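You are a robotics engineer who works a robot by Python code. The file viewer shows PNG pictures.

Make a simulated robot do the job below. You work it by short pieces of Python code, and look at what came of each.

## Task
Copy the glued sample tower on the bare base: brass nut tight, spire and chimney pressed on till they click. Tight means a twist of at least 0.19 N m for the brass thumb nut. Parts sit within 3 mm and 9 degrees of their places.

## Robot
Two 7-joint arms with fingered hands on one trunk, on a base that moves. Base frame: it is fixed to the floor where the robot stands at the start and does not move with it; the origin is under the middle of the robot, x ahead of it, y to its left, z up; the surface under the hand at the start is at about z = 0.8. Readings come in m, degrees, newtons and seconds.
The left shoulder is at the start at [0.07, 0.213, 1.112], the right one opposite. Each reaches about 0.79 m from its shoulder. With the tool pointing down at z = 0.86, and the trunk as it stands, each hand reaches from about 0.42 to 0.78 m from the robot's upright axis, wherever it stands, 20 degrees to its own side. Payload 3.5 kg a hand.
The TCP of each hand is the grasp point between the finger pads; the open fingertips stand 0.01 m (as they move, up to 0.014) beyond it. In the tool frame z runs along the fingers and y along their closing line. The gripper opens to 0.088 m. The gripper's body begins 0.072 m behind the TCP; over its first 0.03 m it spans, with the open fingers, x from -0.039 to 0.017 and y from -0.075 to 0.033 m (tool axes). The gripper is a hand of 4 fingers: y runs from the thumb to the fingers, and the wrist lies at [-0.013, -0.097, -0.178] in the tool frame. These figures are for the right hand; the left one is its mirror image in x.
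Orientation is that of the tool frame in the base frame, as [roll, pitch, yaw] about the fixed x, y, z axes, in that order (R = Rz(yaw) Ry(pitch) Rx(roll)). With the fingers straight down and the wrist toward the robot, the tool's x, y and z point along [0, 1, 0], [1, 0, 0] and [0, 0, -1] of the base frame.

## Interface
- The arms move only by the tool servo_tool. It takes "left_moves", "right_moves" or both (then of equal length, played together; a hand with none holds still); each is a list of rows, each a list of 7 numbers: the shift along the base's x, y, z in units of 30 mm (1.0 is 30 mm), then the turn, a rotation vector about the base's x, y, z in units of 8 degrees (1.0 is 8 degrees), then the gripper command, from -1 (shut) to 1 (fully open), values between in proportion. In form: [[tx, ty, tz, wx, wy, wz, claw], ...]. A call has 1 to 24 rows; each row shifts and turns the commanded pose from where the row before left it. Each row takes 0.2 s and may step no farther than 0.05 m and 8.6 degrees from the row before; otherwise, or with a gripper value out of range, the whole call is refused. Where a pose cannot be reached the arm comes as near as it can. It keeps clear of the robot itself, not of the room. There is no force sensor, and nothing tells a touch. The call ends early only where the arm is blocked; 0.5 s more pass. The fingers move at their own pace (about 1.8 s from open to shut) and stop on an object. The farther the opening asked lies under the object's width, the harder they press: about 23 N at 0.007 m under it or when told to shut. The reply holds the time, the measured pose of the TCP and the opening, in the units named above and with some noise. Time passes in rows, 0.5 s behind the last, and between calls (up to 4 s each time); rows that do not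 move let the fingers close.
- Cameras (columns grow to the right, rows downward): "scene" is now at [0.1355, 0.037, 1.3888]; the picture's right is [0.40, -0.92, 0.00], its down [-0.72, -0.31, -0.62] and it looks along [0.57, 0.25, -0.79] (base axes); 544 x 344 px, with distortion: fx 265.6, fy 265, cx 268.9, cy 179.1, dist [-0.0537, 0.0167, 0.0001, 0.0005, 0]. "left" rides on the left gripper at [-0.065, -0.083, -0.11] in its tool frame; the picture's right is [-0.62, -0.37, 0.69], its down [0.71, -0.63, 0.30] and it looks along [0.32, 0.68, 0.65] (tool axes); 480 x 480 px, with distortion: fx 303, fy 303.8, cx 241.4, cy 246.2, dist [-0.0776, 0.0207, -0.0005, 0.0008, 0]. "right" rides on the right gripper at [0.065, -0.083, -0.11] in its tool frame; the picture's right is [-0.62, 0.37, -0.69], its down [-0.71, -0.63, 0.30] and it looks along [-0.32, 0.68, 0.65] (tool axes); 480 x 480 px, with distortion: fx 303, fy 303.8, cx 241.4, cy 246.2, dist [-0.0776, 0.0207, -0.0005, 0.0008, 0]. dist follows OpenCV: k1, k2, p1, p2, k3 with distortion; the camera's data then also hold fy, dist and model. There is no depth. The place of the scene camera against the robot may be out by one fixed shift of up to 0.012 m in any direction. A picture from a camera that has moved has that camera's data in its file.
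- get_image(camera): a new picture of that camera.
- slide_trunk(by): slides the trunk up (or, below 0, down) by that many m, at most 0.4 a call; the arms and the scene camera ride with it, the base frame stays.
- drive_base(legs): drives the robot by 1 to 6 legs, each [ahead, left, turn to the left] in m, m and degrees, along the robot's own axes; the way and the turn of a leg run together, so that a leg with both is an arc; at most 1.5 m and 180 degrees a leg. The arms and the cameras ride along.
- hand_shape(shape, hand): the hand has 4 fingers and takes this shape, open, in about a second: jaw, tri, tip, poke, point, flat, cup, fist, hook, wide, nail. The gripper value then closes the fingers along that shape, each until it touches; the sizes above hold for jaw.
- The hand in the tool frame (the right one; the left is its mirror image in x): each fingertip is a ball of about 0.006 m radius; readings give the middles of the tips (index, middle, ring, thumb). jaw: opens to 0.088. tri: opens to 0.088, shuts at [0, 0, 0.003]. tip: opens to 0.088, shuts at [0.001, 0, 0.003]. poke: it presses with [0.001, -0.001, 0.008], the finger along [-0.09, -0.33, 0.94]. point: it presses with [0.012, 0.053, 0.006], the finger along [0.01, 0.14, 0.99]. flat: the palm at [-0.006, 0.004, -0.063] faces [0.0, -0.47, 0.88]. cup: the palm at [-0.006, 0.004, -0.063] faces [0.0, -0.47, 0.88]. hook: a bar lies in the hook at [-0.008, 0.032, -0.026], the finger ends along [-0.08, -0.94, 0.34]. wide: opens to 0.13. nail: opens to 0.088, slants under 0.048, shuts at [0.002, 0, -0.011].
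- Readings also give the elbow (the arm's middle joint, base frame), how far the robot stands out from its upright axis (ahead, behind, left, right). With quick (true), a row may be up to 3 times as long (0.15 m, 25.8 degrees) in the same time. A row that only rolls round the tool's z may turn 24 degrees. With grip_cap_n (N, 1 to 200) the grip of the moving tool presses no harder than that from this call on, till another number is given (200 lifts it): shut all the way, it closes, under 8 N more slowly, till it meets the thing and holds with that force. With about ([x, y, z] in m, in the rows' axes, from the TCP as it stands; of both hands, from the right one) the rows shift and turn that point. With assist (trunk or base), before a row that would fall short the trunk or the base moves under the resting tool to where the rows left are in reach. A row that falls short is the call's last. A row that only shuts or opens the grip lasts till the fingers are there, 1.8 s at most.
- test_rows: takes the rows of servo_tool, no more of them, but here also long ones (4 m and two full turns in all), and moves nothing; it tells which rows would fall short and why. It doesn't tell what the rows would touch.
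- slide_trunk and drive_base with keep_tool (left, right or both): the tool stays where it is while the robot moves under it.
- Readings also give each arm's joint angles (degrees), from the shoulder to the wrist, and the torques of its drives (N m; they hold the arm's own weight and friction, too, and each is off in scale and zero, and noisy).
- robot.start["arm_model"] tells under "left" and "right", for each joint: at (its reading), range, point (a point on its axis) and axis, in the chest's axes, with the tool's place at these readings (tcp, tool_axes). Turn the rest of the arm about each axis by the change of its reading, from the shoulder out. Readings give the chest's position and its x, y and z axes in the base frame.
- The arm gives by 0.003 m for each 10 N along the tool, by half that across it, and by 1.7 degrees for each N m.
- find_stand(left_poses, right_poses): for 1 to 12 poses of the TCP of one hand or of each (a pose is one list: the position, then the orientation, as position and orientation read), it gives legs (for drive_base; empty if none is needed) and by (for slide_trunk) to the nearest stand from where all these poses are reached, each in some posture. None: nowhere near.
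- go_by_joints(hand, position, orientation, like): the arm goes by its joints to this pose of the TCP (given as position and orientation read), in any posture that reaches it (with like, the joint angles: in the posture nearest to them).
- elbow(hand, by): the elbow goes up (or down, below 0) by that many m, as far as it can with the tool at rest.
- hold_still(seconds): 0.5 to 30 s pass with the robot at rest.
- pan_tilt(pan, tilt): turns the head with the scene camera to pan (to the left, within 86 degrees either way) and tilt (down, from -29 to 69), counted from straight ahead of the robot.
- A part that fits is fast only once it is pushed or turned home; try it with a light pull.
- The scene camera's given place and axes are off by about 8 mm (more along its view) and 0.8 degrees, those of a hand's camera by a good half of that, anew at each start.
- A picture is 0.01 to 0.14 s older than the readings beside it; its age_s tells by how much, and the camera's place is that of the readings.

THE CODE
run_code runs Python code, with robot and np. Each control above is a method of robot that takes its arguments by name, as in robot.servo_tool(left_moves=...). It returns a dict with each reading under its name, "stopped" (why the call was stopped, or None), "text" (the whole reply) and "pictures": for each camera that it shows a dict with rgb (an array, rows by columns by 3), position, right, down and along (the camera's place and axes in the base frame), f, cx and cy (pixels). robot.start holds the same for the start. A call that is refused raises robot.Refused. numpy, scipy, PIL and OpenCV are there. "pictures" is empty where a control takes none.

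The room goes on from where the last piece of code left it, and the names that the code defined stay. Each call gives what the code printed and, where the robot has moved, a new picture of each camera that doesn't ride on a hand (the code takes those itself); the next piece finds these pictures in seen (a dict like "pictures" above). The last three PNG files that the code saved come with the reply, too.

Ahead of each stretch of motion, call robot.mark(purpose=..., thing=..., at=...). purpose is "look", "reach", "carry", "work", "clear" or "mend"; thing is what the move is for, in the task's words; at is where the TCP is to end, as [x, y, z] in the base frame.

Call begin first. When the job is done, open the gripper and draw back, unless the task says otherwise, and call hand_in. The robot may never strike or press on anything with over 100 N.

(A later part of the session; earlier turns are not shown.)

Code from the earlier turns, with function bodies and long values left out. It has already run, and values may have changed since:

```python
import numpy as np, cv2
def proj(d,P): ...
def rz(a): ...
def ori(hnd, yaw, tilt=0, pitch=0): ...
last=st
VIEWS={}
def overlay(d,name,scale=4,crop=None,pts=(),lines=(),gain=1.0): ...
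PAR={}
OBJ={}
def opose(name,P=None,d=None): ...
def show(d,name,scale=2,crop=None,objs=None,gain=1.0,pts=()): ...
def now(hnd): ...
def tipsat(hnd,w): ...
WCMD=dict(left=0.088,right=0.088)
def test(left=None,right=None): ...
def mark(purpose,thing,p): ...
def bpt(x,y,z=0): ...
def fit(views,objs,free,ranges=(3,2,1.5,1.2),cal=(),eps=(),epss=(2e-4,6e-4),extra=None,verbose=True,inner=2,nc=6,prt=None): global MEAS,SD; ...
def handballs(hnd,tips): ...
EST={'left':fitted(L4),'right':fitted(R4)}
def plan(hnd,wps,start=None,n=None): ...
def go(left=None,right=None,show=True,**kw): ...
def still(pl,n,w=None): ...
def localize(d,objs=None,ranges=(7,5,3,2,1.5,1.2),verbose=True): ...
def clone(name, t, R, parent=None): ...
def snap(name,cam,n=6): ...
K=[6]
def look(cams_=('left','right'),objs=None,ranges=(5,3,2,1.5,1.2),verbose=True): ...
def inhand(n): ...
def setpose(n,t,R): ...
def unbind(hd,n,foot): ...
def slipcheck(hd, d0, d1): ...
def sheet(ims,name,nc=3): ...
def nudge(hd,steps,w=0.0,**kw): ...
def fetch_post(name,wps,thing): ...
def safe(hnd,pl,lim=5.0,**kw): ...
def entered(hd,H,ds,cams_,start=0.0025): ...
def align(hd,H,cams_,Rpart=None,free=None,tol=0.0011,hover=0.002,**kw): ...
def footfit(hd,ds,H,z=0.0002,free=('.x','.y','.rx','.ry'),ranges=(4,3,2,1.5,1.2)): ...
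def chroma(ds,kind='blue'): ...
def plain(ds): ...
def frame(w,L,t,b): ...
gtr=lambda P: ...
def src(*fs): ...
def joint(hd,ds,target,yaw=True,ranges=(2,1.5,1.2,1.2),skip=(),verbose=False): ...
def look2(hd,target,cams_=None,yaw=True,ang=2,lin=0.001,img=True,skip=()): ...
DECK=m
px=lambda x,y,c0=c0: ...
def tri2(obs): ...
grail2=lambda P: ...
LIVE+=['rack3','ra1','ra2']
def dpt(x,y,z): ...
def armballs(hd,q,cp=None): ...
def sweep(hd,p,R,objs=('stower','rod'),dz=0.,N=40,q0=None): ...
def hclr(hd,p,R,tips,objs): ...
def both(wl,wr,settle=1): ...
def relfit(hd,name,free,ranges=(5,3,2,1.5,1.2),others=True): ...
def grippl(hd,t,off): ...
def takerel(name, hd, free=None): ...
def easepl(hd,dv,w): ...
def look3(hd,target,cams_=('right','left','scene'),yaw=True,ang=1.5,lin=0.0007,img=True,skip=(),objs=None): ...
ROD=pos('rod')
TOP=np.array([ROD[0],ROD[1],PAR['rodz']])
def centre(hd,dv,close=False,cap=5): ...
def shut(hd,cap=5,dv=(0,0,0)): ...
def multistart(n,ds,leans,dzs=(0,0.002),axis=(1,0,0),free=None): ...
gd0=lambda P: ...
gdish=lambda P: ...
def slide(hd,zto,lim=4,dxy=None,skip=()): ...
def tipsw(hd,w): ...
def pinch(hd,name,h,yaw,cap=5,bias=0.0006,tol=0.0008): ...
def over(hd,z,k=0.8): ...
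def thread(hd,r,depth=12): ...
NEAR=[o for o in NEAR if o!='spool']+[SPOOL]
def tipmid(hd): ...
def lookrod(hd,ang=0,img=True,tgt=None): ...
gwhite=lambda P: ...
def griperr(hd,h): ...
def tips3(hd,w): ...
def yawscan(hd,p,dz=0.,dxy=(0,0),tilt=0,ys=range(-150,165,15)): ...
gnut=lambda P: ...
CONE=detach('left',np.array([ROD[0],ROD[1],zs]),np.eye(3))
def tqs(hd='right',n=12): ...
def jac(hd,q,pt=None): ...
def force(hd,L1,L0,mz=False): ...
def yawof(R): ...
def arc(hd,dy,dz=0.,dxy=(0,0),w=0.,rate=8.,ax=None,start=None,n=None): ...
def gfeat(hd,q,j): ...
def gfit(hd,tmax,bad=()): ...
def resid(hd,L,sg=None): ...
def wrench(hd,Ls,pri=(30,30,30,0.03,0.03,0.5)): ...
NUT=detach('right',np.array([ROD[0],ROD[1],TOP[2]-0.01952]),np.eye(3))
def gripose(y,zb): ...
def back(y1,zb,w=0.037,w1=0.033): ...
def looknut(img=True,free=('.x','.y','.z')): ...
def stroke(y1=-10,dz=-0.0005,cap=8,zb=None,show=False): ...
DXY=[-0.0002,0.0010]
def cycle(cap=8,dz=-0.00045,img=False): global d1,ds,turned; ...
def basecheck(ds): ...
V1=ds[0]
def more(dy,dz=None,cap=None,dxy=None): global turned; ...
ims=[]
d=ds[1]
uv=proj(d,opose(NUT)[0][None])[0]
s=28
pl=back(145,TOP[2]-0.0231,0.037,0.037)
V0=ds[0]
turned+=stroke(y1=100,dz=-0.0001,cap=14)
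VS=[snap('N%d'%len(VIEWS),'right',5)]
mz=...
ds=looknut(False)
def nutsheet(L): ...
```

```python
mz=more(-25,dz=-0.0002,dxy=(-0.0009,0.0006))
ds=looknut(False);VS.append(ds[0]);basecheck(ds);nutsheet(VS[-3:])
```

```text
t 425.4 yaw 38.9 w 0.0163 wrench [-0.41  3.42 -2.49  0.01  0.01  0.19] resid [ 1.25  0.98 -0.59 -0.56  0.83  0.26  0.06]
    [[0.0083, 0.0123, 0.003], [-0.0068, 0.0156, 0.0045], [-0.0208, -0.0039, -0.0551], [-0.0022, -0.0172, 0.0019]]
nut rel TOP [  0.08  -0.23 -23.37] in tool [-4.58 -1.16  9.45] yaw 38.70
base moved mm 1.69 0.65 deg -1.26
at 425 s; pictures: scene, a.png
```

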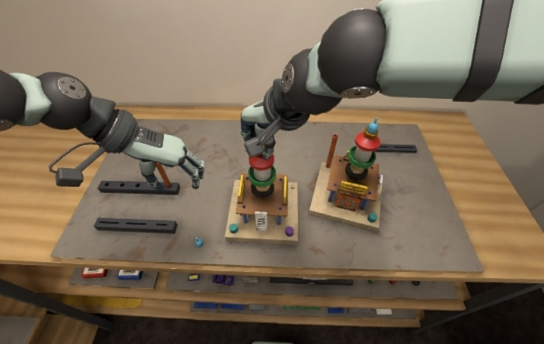

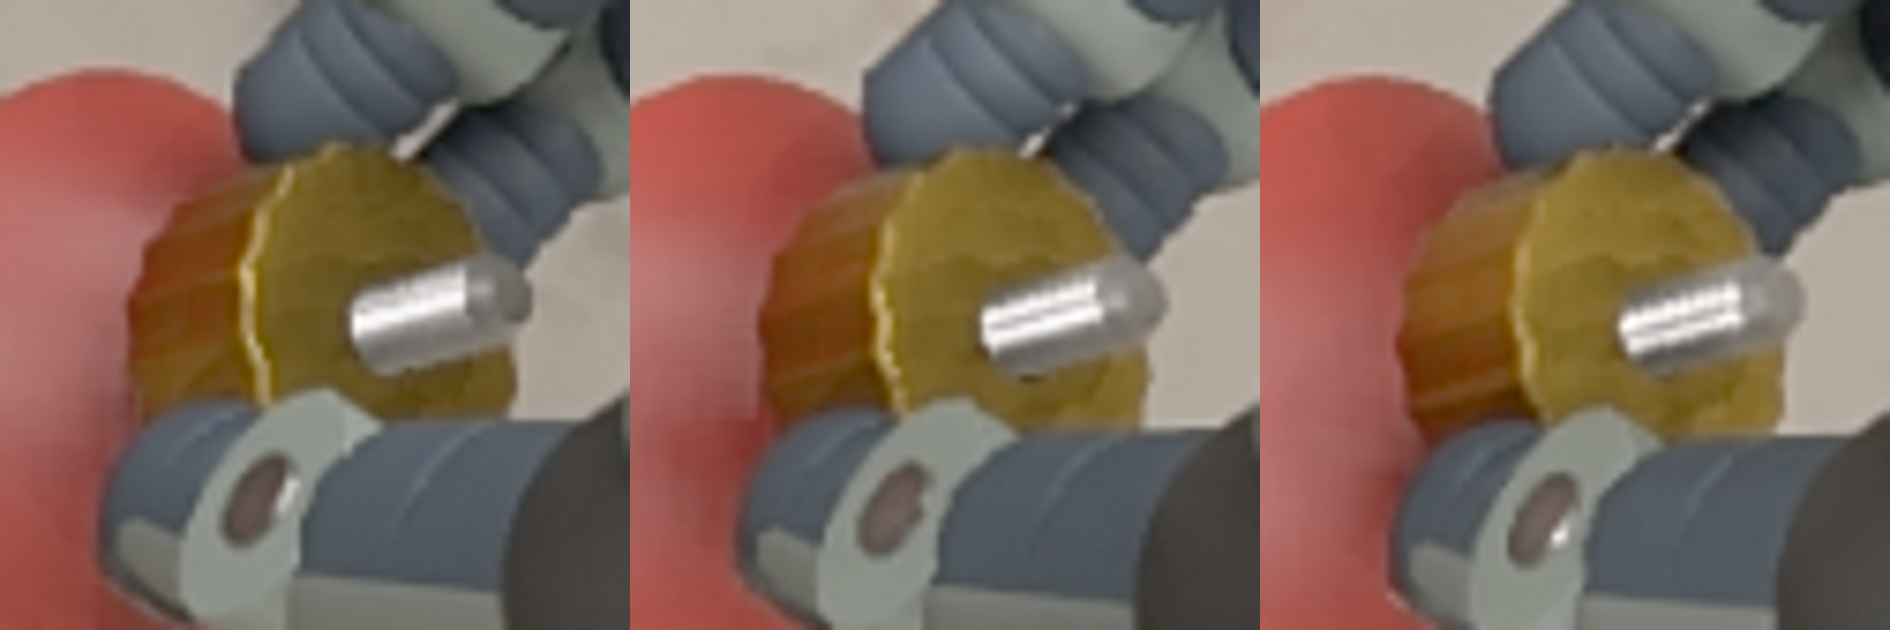

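```python
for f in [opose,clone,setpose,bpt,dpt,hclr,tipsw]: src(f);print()
print(LIVE)
for n in('base','rod','pin',DECK,CONE): print(n,{k:v for k,v in OBJ[n].items() if k not in('geo','solid')},opose(n)[0],[ (k,round(PAR[k],4)) for k in PAR if k.startswith(n+'.')])
print({k:round(PAR[k]*1e3,1) for k in('ds','dt','so','pinx','piny','tw','tL','rl','rH','dsl','dsw')})
```

```text
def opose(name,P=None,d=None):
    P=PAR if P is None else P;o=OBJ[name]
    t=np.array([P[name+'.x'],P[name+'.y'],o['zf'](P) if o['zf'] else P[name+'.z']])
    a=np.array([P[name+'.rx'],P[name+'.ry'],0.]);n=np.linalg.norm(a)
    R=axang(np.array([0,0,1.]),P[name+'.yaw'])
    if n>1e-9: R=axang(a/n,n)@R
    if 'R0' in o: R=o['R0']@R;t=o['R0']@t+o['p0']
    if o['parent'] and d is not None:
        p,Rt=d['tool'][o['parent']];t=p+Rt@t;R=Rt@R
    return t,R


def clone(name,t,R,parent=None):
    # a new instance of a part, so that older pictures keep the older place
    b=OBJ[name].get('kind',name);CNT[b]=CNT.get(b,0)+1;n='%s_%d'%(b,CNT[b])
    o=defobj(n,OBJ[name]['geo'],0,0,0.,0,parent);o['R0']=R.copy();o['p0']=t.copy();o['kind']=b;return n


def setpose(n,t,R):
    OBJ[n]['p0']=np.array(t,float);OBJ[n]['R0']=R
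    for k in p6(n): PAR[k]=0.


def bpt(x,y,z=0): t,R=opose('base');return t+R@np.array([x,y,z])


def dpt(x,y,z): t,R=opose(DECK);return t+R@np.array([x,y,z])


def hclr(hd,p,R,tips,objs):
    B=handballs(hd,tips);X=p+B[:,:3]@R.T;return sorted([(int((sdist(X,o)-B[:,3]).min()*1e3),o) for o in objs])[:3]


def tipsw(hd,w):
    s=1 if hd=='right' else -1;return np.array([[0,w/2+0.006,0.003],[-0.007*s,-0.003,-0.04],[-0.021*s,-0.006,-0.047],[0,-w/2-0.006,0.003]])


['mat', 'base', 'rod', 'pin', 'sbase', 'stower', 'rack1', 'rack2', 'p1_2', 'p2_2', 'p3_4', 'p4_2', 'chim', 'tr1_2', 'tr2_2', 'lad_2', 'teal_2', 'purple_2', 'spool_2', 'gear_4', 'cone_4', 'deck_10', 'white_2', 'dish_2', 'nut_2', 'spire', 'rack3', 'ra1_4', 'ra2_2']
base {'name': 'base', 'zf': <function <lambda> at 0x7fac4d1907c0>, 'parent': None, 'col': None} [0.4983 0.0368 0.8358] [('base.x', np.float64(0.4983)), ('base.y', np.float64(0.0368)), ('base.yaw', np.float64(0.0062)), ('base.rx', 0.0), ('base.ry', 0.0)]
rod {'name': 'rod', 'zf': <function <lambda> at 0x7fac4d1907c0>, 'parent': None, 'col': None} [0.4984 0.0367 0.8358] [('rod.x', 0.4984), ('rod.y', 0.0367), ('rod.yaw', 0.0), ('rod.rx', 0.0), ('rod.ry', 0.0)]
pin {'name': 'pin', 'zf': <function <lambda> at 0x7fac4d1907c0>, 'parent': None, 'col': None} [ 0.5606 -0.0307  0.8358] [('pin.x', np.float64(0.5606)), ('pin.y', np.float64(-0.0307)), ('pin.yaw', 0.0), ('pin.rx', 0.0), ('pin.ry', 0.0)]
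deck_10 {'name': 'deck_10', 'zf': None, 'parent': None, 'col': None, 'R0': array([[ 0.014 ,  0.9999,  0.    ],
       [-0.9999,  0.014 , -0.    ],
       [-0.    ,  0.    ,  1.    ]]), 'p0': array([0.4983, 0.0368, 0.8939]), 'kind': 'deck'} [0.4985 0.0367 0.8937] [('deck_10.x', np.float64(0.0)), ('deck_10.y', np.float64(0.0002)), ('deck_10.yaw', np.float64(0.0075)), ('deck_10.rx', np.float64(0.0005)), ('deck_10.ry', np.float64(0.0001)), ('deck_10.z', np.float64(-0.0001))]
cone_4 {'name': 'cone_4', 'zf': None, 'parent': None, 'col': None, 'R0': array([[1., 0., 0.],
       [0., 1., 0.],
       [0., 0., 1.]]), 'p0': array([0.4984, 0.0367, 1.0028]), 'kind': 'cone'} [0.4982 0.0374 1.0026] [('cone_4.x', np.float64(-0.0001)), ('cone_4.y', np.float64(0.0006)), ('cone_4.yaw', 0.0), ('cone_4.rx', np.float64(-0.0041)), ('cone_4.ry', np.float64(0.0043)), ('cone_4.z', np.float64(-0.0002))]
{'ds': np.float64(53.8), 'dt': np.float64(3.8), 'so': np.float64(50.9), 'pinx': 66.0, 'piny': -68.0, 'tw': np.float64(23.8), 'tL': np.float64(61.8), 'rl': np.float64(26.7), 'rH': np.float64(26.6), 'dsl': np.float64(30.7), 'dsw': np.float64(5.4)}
at 425 s; pictures: none, as the robot has not moved
```

```python
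TOWER=['base','rod','pin','p1_2','p2_2','p3_4','p4_2','tr1_2','tr2_2','lad_2','teal_2','purple_2','spool_2','gear_4','cone_4','deck_10','white_2','dish_2','nut_2','ra1_4','ra2_2']
FIXED=['mat','rack1','rack2','sbase','spire','chim','rack3']
TM=np.zeros(3)
def movetower(dx,dy,da):
    global ROD,TOP,TM
    c=bpt(0,0);Rz_=rz(np.degrees(da));f=lambda t:c+Rz_@(t-c)+[dx,dy,0]
    for n in TOWER:
        o=OBJ[n]
        if 'R0' in o: o['p0']=f(o['p0']);o['R0']=Rz_@o['R0']
        else: t=f(opose(n)[0]);PAR[n+'.x'],PAR[n+'.y']=t[:2];PAR[n+'.yaw']+=da
    ROD=f(np.array([ROD[0],ROD[1],0.]))[:len(ROD)];TOP=f(TOP);TM=TM+[dx,dy,da]
def towerfit(ds,verbose=True):
    # each view: once against the fixed things, once against the tower; the difference is the tower's move
    out=[]
    for d in ds:
        try:
            E=[]
            for objs in (FIXED,[o for o in TOWER if o in NEAR]):
                localize(d,[o for o in objs if o in d['objs']],(5,3,2,1.5,1.2),False);E.append((d['p'].copy(),np.array(d['R']).copy()))
            out.append(E)
        except Exception as e: print(e)
    return out
print([k for k in ds[0].keys()])
for d in ds: localize(d,[o for o in FIXED if o in d['objs']],(5,3,2,1.5,1.2))
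keep={k:PAR[k] for k in('base.x','base.y','base.yaw')}
for S in ([ds[0]],[ds[1]],[ds[2]],ds):
    fit(S,['base'],list(keep),ranges=(5,3,2,1.5,1.2),verbose=False);dd=np.array([PAR[k]-keep[k] for k in keep]);print([d['cam'] for d in S],np.round(dd*[1e3,1e3,57.3],2));PAR.update(keep)
```

```text
['cam', 'rgb', 'p', 'R', 'f', 'fy', 'cx', 'cy', 'dist', 'ps', 'Rs', 'read', 'p0', 'R0', 'name', 'K0', 'objs', 'tool', 'alltips', 'tips', 'epss', 'eps', 'img', 'mask']
R187 med 0.16 n 199 eps [ 0.4  1.2  0.   1.8  0.1 -8.3] sd [0.28 0.32 0.13 0.77 0.66 0.37]
L187 med 0.27 n 292 eps [-0.6  0.1 -0.8 -0.1  1.5 -1. ] sd [0.34 0.24 0.18 0.51 0.85 0.7 ]
S187 med 0.16 n 679 eps [ 0.4 -0.6 -0.2 -0.9 -0.4  0.3] sd [0.44 0.46 0.19 0.68 0.55 0.24]
['right'] [ 1.42  1.39 -1.34]
['left'] [ 1.73  0.59 -1.27]
['scene'] [ 1.65  0.91 -1.21]
['right', 'left', 'scene'] [ 1.5   0.93 -1.33]
at 425 s; pictures: none, as the robot has not moved
```

```python
movetower(0.00125,0.0011,np.radians(-1.18))
ds=looknut(False);basecheck(ds)
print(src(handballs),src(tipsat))
objs=['deck_10','ra1_4','ra2_2','tr1_2','tr2_2','teal_2','lad_2','p1_2','p2_2','p3_4','p4_2','dish_2','gear_4','chim','spire','cone_4','rack1','rack2']
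res=[]
for w in(0.03,):
  T=tipsat('left',w)
  for yaw in (0,-15,-30,-45,-60):
    for tilt in(0,10,20,30):
        for pitch in (0,10):
            R=ori('left',yaw,tilt,pitch);X=T[[0,1,3]]@R.T;lo=X[:,2].min()
            k=X[:,2]<lo+0.0025;p=bpt(0.012,0.0715,0.006)-np.r_[X[k,:2].mean(0),lo];p[1]-=max(0,(p+X[k])[:,1].max()-bpt(0,0.075)[1])
            res.append((hclr('left',p,R,T,objs),yaw,tilt,pitch,np.round((X[:,2]-lo)*1e3,1),np.round((p+X-bpt(0,0))[:,1]*1e3)))
for r_ in sorted(res,key=lambda r:-r[0][0][0])[:22]: print(r_)
```

```text
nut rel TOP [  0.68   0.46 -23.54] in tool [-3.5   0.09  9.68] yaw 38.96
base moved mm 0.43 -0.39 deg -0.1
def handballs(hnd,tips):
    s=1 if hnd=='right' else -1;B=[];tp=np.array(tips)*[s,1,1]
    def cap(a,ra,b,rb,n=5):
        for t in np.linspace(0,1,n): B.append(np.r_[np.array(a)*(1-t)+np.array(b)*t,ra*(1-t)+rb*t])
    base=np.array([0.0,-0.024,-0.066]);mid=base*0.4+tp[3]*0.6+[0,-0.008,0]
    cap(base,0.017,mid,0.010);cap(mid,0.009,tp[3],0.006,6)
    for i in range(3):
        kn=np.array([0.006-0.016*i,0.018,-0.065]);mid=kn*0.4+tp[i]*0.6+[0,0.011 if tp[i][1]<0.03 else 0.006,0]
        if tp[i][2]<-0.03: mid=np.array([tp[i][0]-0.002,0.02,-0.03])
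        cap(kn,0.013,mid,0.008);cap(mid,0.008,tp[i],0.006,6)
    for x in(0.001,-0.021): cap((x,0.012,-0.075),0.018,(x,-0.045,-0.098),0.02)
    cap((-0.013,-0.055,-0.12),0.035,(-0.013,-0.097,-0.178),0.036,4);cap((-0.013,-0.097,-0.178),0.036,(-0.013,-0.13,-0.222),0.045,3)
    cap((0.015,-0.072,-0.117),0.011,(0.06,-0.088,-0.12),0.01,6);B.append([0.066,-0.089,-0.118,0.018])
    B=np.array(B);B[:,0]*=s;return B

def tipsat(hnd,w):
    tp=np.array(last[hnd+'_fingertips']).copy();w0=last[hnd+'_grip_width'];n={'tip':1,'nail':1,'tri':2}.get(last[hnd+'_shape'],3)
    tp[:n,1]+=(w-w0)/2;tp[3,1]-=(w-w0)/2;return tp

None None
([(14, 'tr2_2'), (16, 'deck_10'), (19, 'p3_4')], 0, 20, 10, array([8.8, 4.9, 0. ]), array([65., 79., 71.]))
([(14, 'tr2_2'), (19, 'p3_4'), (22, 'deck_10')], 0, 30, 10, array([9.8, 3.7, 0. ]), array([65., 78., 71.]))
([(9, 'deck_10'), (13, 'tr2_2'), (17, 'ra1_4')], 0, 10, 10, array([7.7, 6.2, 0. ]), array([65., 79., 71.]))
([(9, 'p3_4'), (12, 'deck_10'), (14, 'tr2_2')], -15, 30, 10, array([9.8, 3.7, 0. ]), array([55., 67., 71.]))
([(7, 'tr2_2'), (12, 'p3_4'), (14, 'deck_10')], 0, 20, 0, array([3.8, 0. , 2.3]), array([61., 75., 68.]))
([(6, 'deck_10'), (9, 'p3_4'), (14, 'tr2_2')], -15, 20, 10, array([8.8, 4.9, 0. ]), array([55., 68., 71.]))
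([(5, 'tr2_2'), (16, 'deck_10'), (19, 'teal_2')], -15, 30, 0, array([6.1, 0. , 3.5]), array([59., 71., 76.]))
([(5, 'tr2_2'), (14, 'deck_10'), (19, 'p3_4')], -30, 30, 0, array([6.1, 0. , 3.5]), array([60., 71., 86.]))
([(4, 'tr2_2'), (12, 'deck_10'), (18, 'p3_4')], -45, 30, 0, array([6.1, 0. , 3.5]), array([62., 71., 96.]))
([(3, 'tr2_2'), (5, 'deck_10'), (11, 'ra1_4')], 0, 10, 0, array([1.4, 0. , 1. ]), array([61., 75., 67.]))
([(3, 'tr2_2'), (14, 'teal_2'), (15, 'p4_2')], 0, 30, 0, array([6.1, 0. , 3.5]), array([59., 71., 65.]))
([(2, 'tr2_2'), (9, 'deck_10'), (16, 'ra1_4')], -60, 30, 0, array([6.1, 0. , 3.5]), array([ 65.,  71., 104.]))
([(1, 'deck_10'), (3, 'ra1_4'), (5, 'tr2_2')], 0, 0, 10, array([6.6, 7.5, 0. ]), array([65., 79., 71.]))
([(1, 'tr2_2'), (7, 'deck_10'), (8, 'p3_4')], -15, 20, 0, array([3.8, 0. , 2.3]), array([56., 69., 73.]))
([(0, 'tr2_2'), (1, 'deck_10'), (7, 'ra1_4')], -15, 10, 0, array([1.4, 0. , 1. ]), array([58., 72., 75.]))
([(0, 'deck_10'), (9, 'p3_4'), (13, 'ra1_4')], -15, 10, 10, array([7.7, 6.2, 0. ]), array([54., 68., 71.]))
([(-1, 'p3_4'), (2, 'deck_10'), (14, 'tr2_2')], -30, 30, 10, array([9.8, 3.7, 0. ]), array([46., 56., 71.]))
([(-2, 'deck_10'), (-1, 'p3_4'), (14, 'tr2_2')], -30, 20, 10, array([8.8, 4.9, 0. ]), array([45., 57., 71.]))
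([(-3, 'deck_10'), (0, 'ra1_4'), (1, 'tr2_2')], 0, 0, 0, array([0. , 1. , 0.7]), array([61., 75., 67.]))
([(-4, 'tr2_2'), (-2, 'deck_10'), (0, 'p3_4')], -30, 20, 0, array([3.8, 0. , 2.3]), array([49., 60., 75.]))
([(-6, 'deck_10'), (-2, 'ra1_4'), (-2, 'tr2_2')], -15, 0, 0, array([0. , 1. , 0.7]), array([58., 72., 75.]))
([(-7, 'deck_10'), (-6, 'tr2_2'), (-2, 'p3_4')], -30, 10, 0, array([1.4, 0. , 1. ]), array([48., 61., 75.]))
at 425 s; pictures: none, as the robot has not moved
```

```python
T=np.array(last['left_fingertips']);print(T)
for yaw,tilt,pitch in((0,22,12),(-8,25,12),(-15,28,14),(-25,30,20),(0,15,12)):
    R=ori('left',yaw,tilt,pitch);X=T[[0,1,3]]@R.T;p=bpt(-0.008,0.0695,0.006)-X[2]
    print(yaw,tilt,pitch,hclr('left',p,R,T,objs),np.round((p+X-bpt(0,0))*1e3).tolist(),sweep('left',p,R,('chim','cone_4','rack1'),N=14))
```

```text
[[-0.0068  0.031   0.0039]
 [ 0.0072  0.0307  0.0029]
 [ 0.0213 -0.0067 -0.0457]
 [-0.0004 -0.0322  0.0032]]
0 22 12 [(14, 'tr2_2'), (15, 'deck_10'), (18, 'p3_4')] [[54.0, 63.0, 21.0], [55.0, 77.0, 17.0], [-7.0, 70.0, 6.0]] [(np.float64(1.155), np.float64(0.41), 18, 106), (np.float64(1.188), np.float64(0.39), 18, 106), (np.float64(1.204), np.float64(0.38), 18, 106), (np.float64(1.206), np.float64(0.37), 18, 106), (np.float64(1.206), np.float64(0.38), 18, 106), (np.float64(1.227), np.float64(0.35), 18, 106), (np.float64(1.229), np.float64(0.35), 18, 106), (np.float64(1.242), np.float64(0.33), 18, 106), (np.float64(1.253), np.float64(0.31), 18, 106), (np.float64(1.267), np.float64(0.26), 18, 106), (np.float64(1.269), np.float64(0.17), 12, 106), (np.float64(1.272), np.float64(0.22), 18, 106)]
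-8 25 12 [(9, 'deck_10'), (10, 'p3_4'), (14, 'tr2_2')] [[53.0, 55.0, 21.0], [56.0, 68.0, 16.0], [-7.0, 70.0, 6.0]] [(np.float64(1.166), np.float64(0.42), 21, 117), (np.float64(1.174), np.float64(0.41), 21, 117), (np.float64(1.188), np.float64(0.4), 21, 117), (np.float64(1.189), np.float64(0.4), 21, 117), (np.float64(1.191), np.float64(0.4), 21, 117), (np.float64(1.207), np.float64(0.38), 21, 117), (np.float64(1.212), np.float64(0.37), 21, 117), (np.float64(1.214), np.float64(0.37), 21, 117), (np.float64(1.222), np.float64(0.36), 21, 117), (np.float64(1.233), np.float64(0.34), 21, 117), (np.float64(1.248), np.float64(0.31), 22, 117), (np.float64(1.257), np.float64(0.22), 23, 117), (np.float64(1.257), np.float64(0.26), 22, 117)]
-15 28 14 [(3, 'p3_4'), (5, 'deck_10'), (14, 'tr2_2')] [[50.0, 48.0, 24.0], [54.0, 60.0, 18.0], [-7.0, 70.0, 6.0]] [(np.float64(1.163), np.float64(0.42), 25, 97), (np.float64(1.166), np.float64(0.42), 25, 97), (np.float64(1.171), np.float64(0.42), 25, 97), (np.float64(1.173), np.float64(0.41), 25, 97), (np.float64(1.176), np.float64(0.41), 25, 97), (np.float64(1.189), np.float64(0.4), 25, 97), (np.float64(1.195), np.float64(0.39), 25, 97), (np.float64(1.197), np.float64(0.39), 25, 97), (np.float64(1.202), np.float64(0.38), 25, 97), (np.float64(1.214), np.float64(0.37), 25, 97), (np.float64(1.225), np.float64(0.34), 25, 97), (np.float64(1.238), np.float64(0.29), 26, 97), (np.float64(1.239), np.float64(0.29), 26, 97)]
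-25 30 20 [(-6, 'p3_4'), (-2, 'deck_10'), (10, 'ra1_4')] [[44.0, 40.0, 30.0], [51.0, 50.0, 24.0], [-7.0, 70.0, 6.0]] [(np.float64(1.15), np.float64(0.43), 29, 74), (np.float64(1.152), np.float64(0.43), 29, 74), (np.float64(1.157), np.float64(0.42), 29, 74), (np.float64(1.159), np.float64(0.42), 30, 74), (np.float64(1.16), np.float64(0.42), 30, 74), (np.float64(1.166), np.float64(0.41), 30, 74), (np.float64(1.172), np.float64(0.41), 30, 74), (np.float64(1.173), np.float64(0.41), 30, 74), (np.float64(1.176), np.float64(0.4), 30, 74), (np.float64(1.188), np.float64(0.39), 30, 74), (np.float64(1.196), np.float64(0.37), 31, 74), (np.float64(1.207), np.float64(0.34), 31, 74), (np.float64(1.211), np.float64(0.33), 32, 74)]
0 15 12 [(10, 'deck_10'), (13, 'tr2_2'), (18, 'p3_4')] [[55.0, 63.0, 20.0], [55.0, 77.0, 17.0], [-7.0, 70.0, 6.0]] [(np.float64(1.161), np.float64(0.39), 18, 90), (np.float64(1.223), np.float64(0.34), 18, 90), (np.float64(1.229), np.float64(0.34), 18, 90), (np.float64(1.249), np.float64(0.31), 18, 90), (np.float64(1.255), np.float64(0.3), 18, 90), (np.float64(1.273), np.float64(0.11), 0, 90), (np.float64(1.285), np.float64(0.17), 15, 90)]
at 425 s; pictures: none, as the robot has not moved
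```

```python
RH=ori('left',0,22,12);PH=bpt(-0.008,0.0695,0.006)-RH@T[3]
wl=[dict(p=PH+[-0.01,0.03,0.05],R=ori('left',-8,20,10),r=0.03,v=0.03),dict(p=PH+[0,0.002,0.009],R=RH,v=0.015)]
pl=still(plan('left',wl),1);safe('left',pl,8,top=5,skip=('base',));test(pl,None)
mark('reach','base',PH);go(left=pl)
d,=look(('left',),objs=[o for o in NEAR+['chim'] if o in LIVE])
T=np.array(last['left_fingertips']);p,R=EST['left'];th=p+R@T[3];print('thumb rel base',opose('base')[1].T@(th-bpt(0,0))*1e3,'wrench',np.round(wrench('left',last)[0],2),np.round(wrench('right',last)[0],2))
show(d,'a.png',2,gain=1.2);LH0=last
```

```text
left rows 15 margin 9 err 0.0000 [('deck_10', 14.1, 13, 17), ('tr2_2', 16.7, 13, 10), ('p3_4', 19.8, 13, 21), ('ra1_4', 27.0, 13, 14), ('p4_2', 32.3, 13, 4)]
left every row is in reach
left fingertips at the last pose, as now bent (base frame): [[0.473, 0.307, 0.864], [0.468, 0.32, 0.86], [0.415, 0.331, 0.892], [0.413, 0.29, 0.849]]
t 428.5 left at [0.5255 0.111  0.8593] err mm [ 1.95 -0.05 -0.86] deg [0.38 0.46 0.23] w 0.0513 q [125.5, 26.8, 20.4, 126.7, -2.5, 42.1, -18.3]
L189 med 0.46 n 404 eps [ 0.1  0.6 -1.4 -2.4 -0.9 -3.7] sd [0.04 0.04 0.03 0.35 0.37 0.31]
    left fit-plan mm [ 0.21  0.28 -0.65] deg [0.27 0.53 0.45]
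thumb rel base [-7.8923 71.5856 14.6267] wrench [-1.63  1.46  1.73 -0.01  0.01 -0.05] [-0.11  3.75 -2.39  0.01  0.    0.15]
at 428 s; pictures: scene, a.png
```

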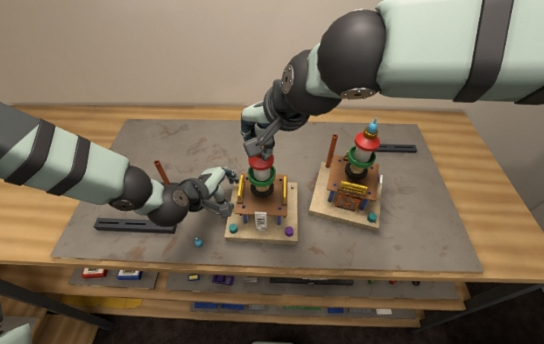

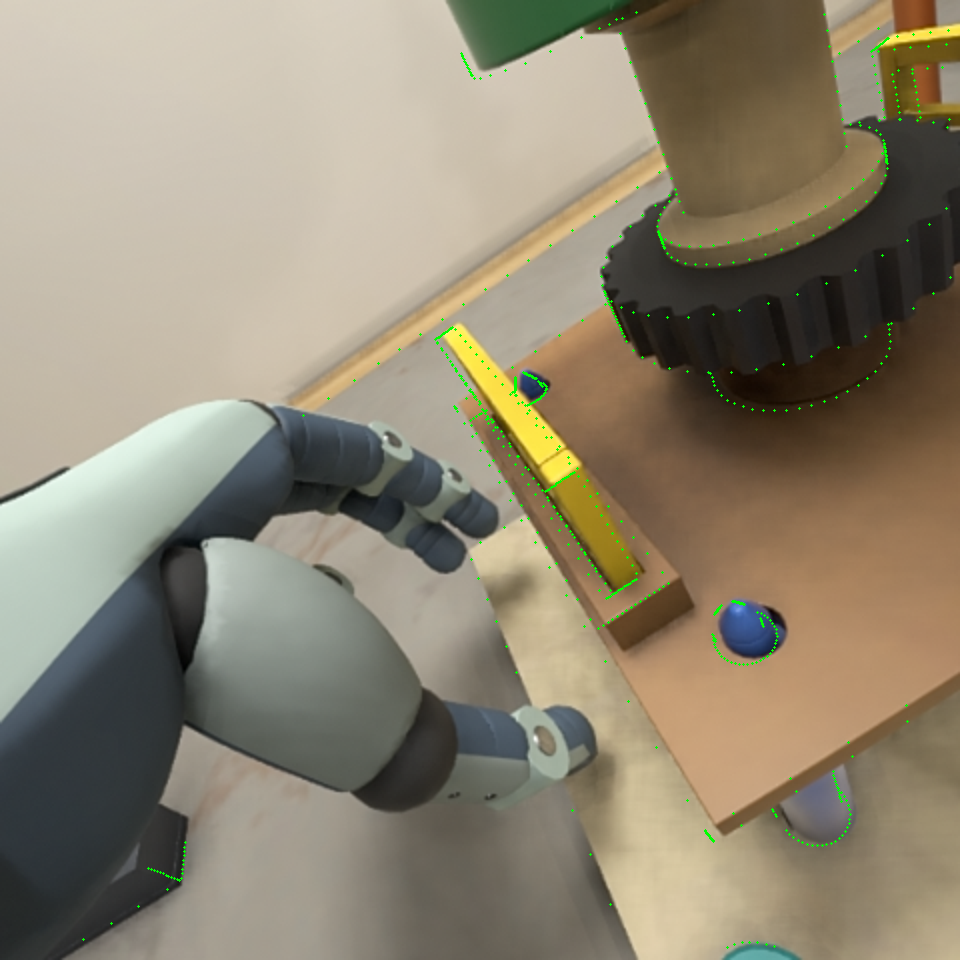

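```python
mark('work','base',EST['left'][0]+[0,-0.0025,-0.011])
nudge('left',[(0,-1.5,-3.5),(0,-1.0,-3.5),(0,0,-2.0),(0,0,-1.2),(0,0,-1.0)],w=WCMD['left'])
print(last['left_fingertips'],'dF',np.round(force('left',last,[LH0])[0],2),np.round(wrench('left',last)[0],2),'right',np.round(wrench('right',last)[0],2))
d=snap('H%d'%len(VIEWS),'left',3);show(d,'a.png',2,gain=1.2)
```

```text
t 429.9 left at [0.5219 0.1085 0.8519] err mm [-1.84 -0.36  3.6 ] deg [-0.16  0.15 -0.47] w 0.0493 q [123.6, 27.3, 21.3, 126.2, -2.6, 42.8, -19.2]
[[-0.0068, 0.031, 0.0039], [0.0072, 0.0307, 0.0029], [0.0213, -0.0067, -0.0457], [-0.0007, -0.03, 0.0019]] dF [-2.84  3.02 10.44] [-3.78  3.8  11.46  0.01  0.02 -0.03] right [ 2.28  3.07 -2.08  0.01  0.    0.11]
at 430 s; pictures: scene, a.png
```

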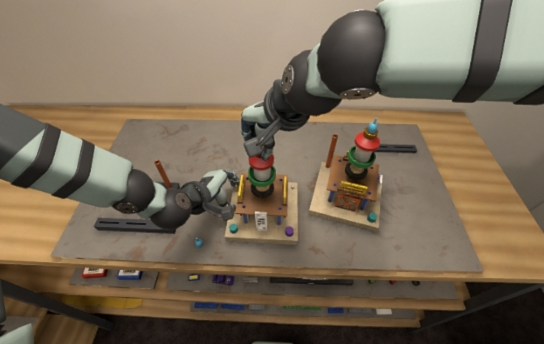

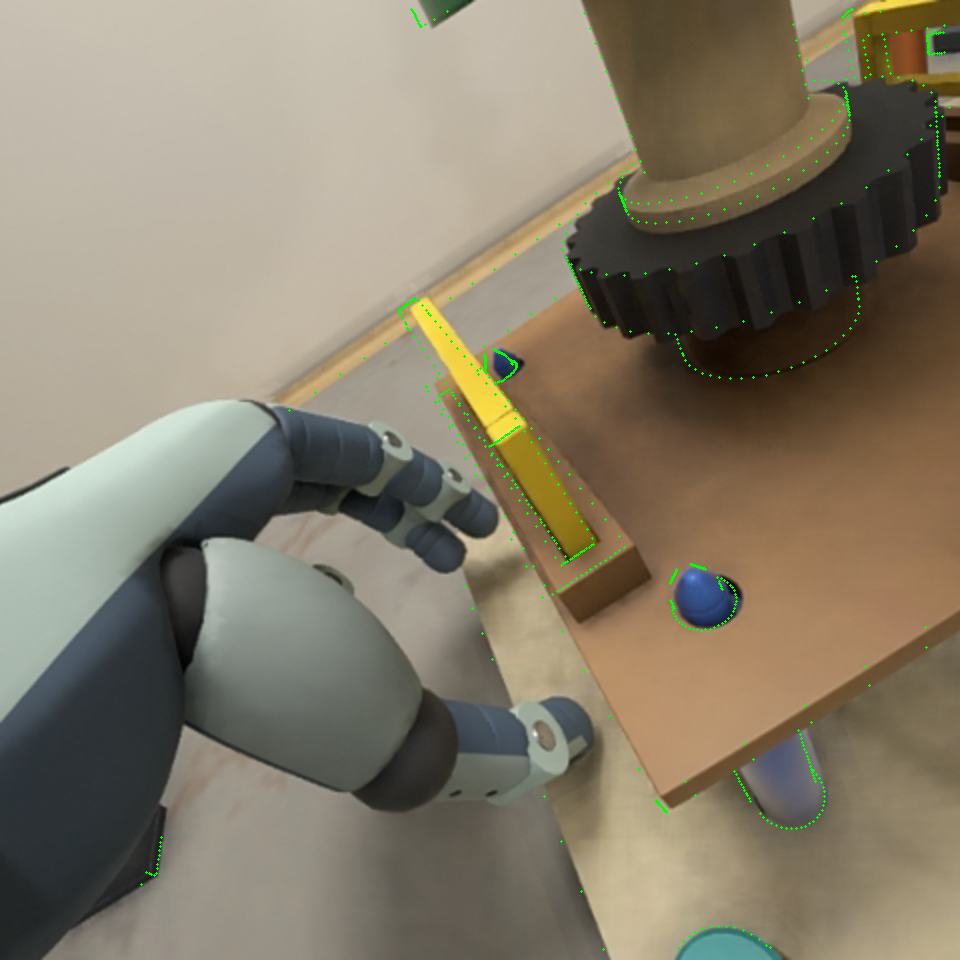

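```python
def looknut2():
    ds=look(('right','scene'),objs=[o for o in NEAR+['chim','rack3'] if o in LIVE and o!=NUT],verbose=False)
    fit(ds,[NUT],[NUT+k for k in('.x','.y','.z')],ranges=(3,2,1.5,1.2),verbose=False)
    t=opose(NUT)[0];p,R=EST['right'];print('nut rel TOP',np.round((t-TOP)*1e3,2),'in tool',np.round(R.T@(t-p)*1e3,2),'yaw %.2f'%yawof(R));basecheck(ds);return ds
ds=looknut2();VS=[ds[0]]
mz=more(-20,dz=-0.0003,dxy=(0.0002,0.0008),cap=20)
print('left',np.round(wrench('left',last)[0],2))
ds=looknut2();VS.append(ds[0]);nutsheet(VS)
```

```text
nut rel TOP [  1.23   0.78 -23.88] in tool [-2.44  0.8  10.  ] yaw 38.26
base moved mm 0.41 -0.1 deg -0.16
t 431.1 yaw 18.3 w 0.0154 wrench [ 0.52  4.39 -1.4   0.01  0.01  0.22] resid [ 0.89  0.31 -1.2   0.4   1.24 -0.08  0.04]
    [[0.0073, 0.0113, 0.0026], [-0.0097, 0.015, 0.0034], [-0.0208, -0.0039, -0.0551], [-0.0009, -0.017, 0.0019]]
left [-2.56  2.78 11.25  0.01  0.04 -0.02]
nut rel TOP [  1.49   0.2  -24.29] in tool [-4.14  0.66 10.22] yaw 19.25
base moved mm 0.42 -0.09 deg -0.17
at 431 s; pictures: scene, a.png
```

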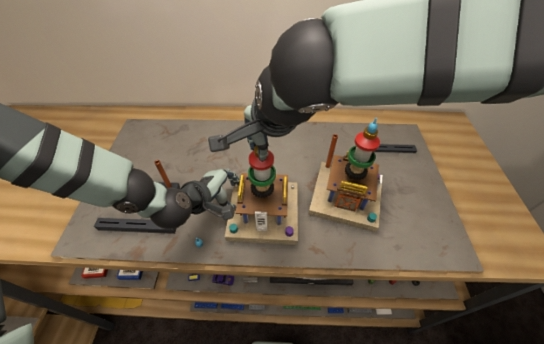

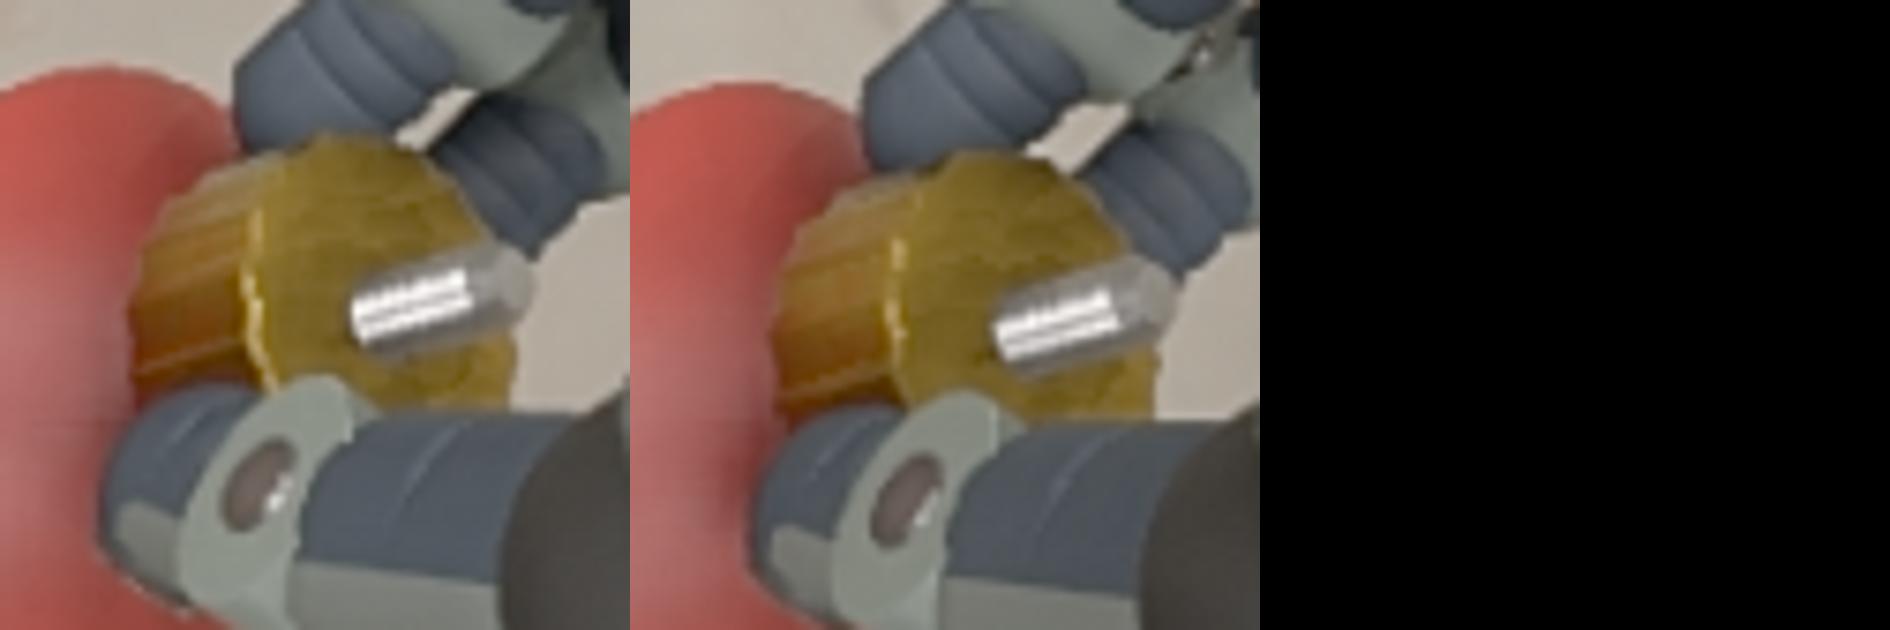

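```python
mz=more(-28,dz=-0.0002,dxy=(0.0002,0.0016))
print('left',np.round(wrench('left',last)[0],2))
ds=looknut2();VS.append(ds[0]);nutsheet(VS)
```

```text
t 432.5 yaw -8.8 w 0.0115 wrench [ 5.25  4.71 -1.28  0.    0.02  0.1 ] resid [ 0.41  0.09 -0.44  2.34  1.1  -0.95 -0.1 ]
    [[0.0068, 0.0057, 0.002], [-0.0081, 0.0115, 0.003], [-0.0208, -0.0039, -0.0551], [0.0091, -0.0011, -0.0019]]
left [-1.12  0.57  8.56  0.03  0.05  0.2 ]
nut rel TOP [ -0.03   0.27 -24.07] in tool [-8.45 -5.6  10.29] yaw -8.79
base moved mm -1.02 -1.93 deg -1.02
at 433 s; pictures: scene, a.png
```

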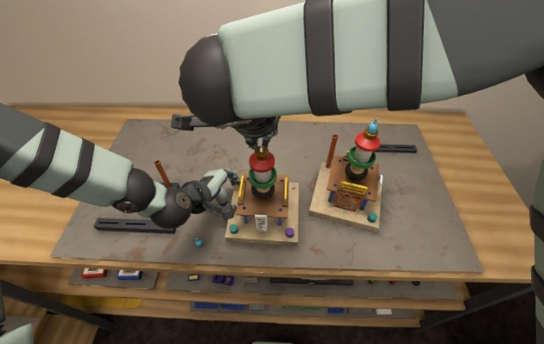

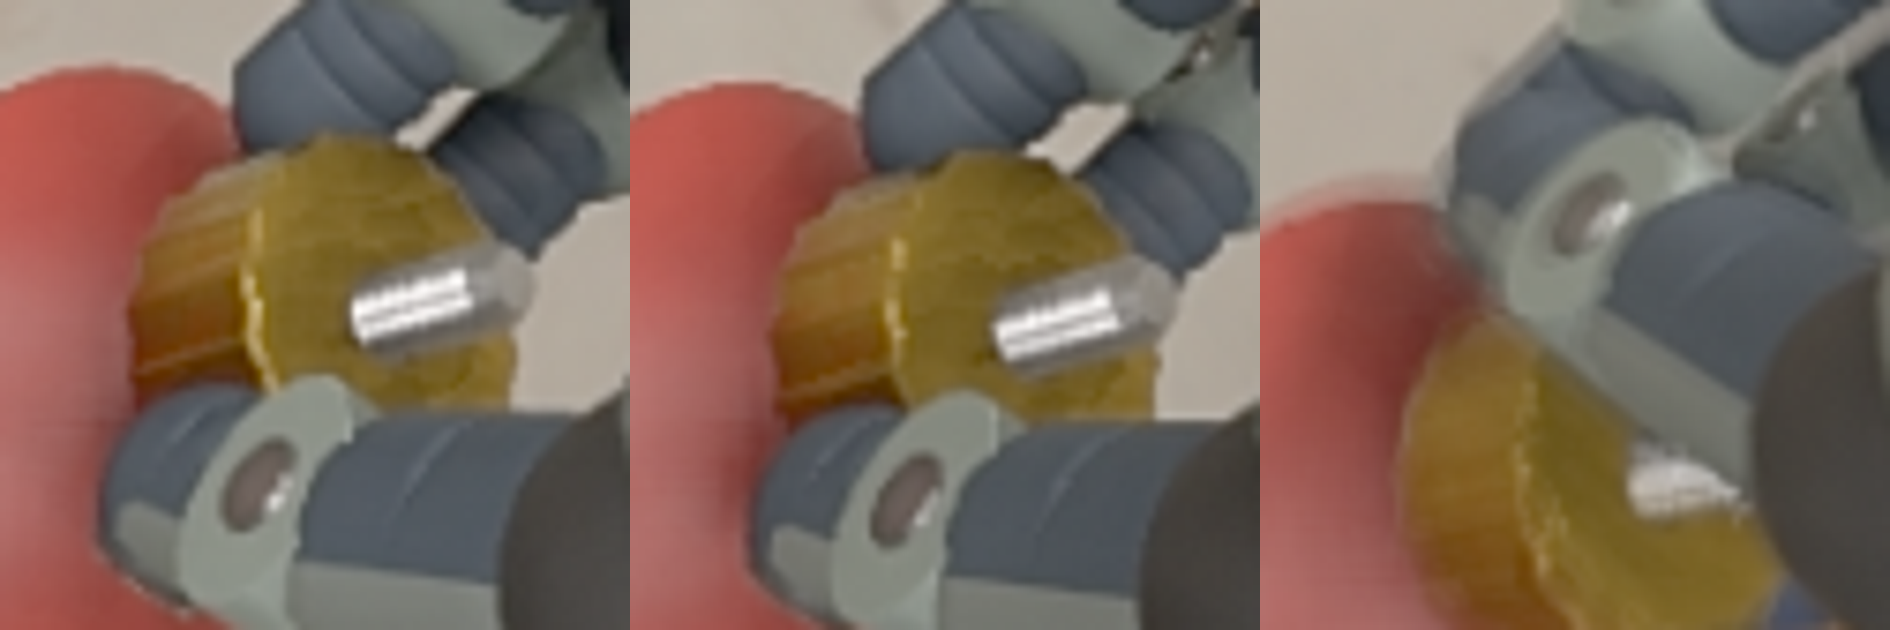

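```python
A=[snap('Z%d'%len(VIEWS),c,3) for c in('right','left','scene')]
im=[show(A[0],None,1.35,gain=1.3),show(A[1],None,1.35,gain=1.3),show(A[2],None,4.3,(190,110,340,260),gain=1.2)]
sheet([i.resize((650,650)) for i in im],'a.png',3)
print(np.round((now('right')[0]-TOP)*1e3,1),np.round((EST['right'][0]-TOP)*1e3,1))
```

```text
[  5.    5.6 -13.3] [  6.8   7.8 -13.8]
at 433 s; pictures: a.png
```

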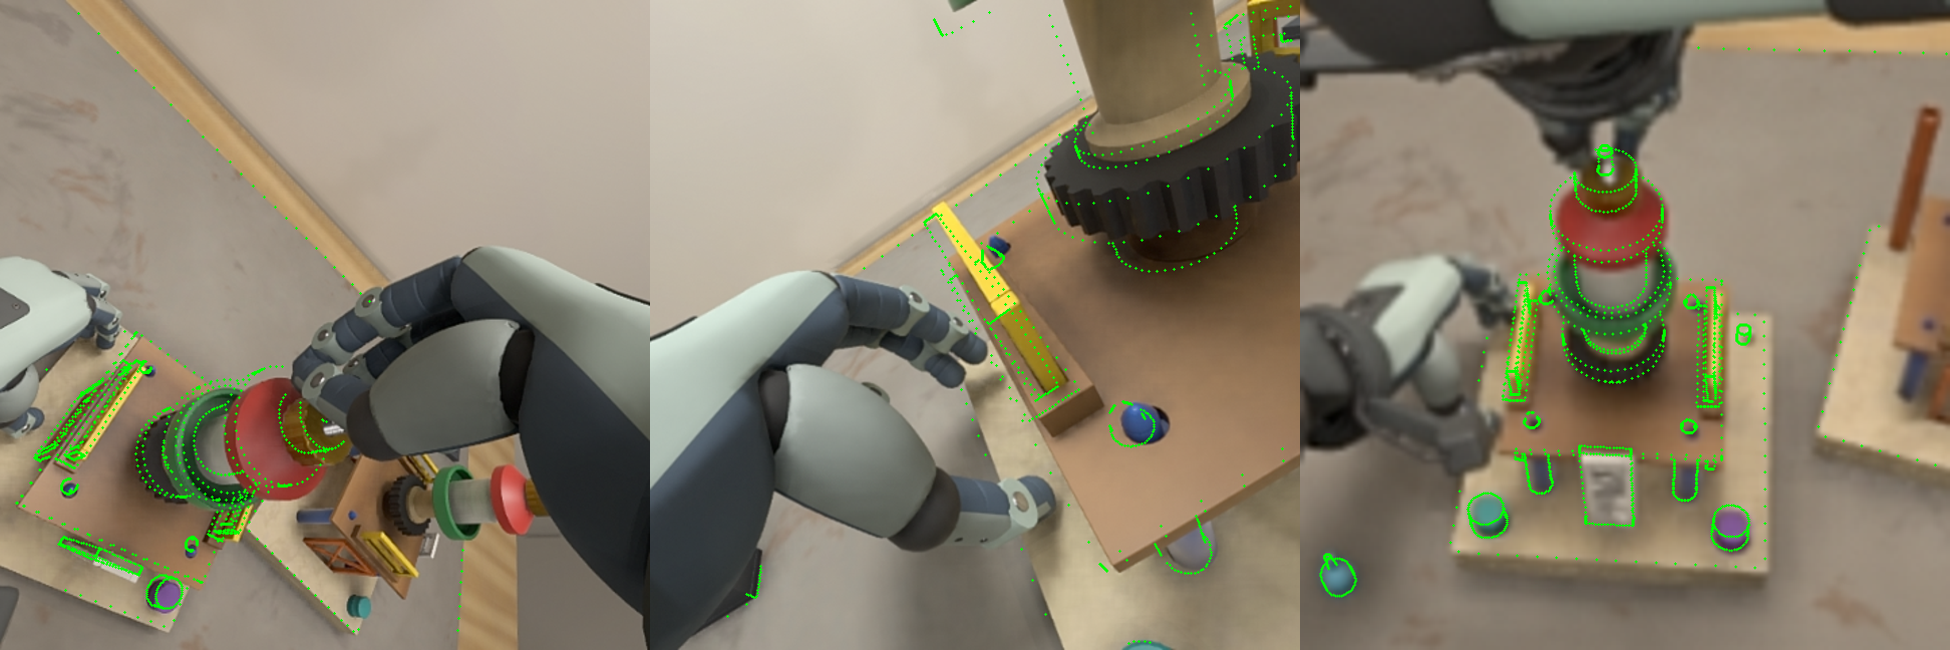

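```python
p,R=EST['right'];ex=R[:,0]
pl=[(p,R,0.),(p+0.0045*ex,R,0.016),(p+0.009*ex,R,0.046),(p+0.009*ex,R,0.046)]
mark('mend','brass nut',pl[-1][0]);go(right=pl)
print(last['right_fingertips'],np.round(wrench('right',last)[0],2),np.round(wrench('left',last)[0],2))
K[0]+=1;ds=[snap(c[0].upper()+str(K[0]),c,5) for c in('right','left','scene')]
for d in (ds[0],ds[2]): localize(d,[o for o in FIXED if o in d['objs']],(7,5,3,2,1.5,1.2))
keep={k:PAR[k] for k in('base.x','base.y','base.yaw')}
for S in ([ds[0]],[ds[2]],[ds[0],ds[2]]):
    fit(S,['base'],list(keep),ranges=(7,5,3,2,1.5,1.2),verbose=False);dd=np.array([PAR[k]-keep[k] for k in keep]);print([d['cam'] for d in S],np.round(dd*[1e3,1e3,57.3],2));PAR.update(keep)
im=[show(ds[0],None,1.35,gain=1.3),show(ds[1],None,1.35,gain=1.3),show(ds[2],None,4.3,(190,110,340,260),gain=1.2)]
sheet([i.resize((650,650)) for i in im],'a.png',3)
```

```text
t 434.2 right at [0.5043 0.0501 1.0316] err mm [-3.45 -4.42 -0.25] deg [-0.3   0.22 -0.76] w 0.0425 q [141.7, -8.0, 65.7, 95.4, 68.4, -13.6, 19.4]
[[0.008, 0.0269, 0.0049], [-0.0073, 0.0285, 0.0034], [-0.0205, -0.0055, -0.0471], [-0.0011, -0.031, 0.0016]] [-1.16  0.15  2.4  -0.   -0.01 -0.05] [-1.25 -0.06  9.52  0.04  0.01  0.12]
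R193 med 0.06 n 52 eps [ 0.3  0.4 -0.6 -0.5  0.4  0.8] sd [0.5  0.61 0.57 1.24 1.35 0.74]
S193 med 0.17 n 576 eps [ 0.1 -0.8 -0.3 -1.3 -0.2  0.3] sd [0.47 0.48 0.19 0.71 0.59 0.27]
['right'] [-0.96 -1.66 -0.99]
['scene'] [-0.91 -1.99 -0.98]
['right', 'scene'] [-0.99 -1.71 -0.99]
at 434 s; pictures: scene, a.png
```

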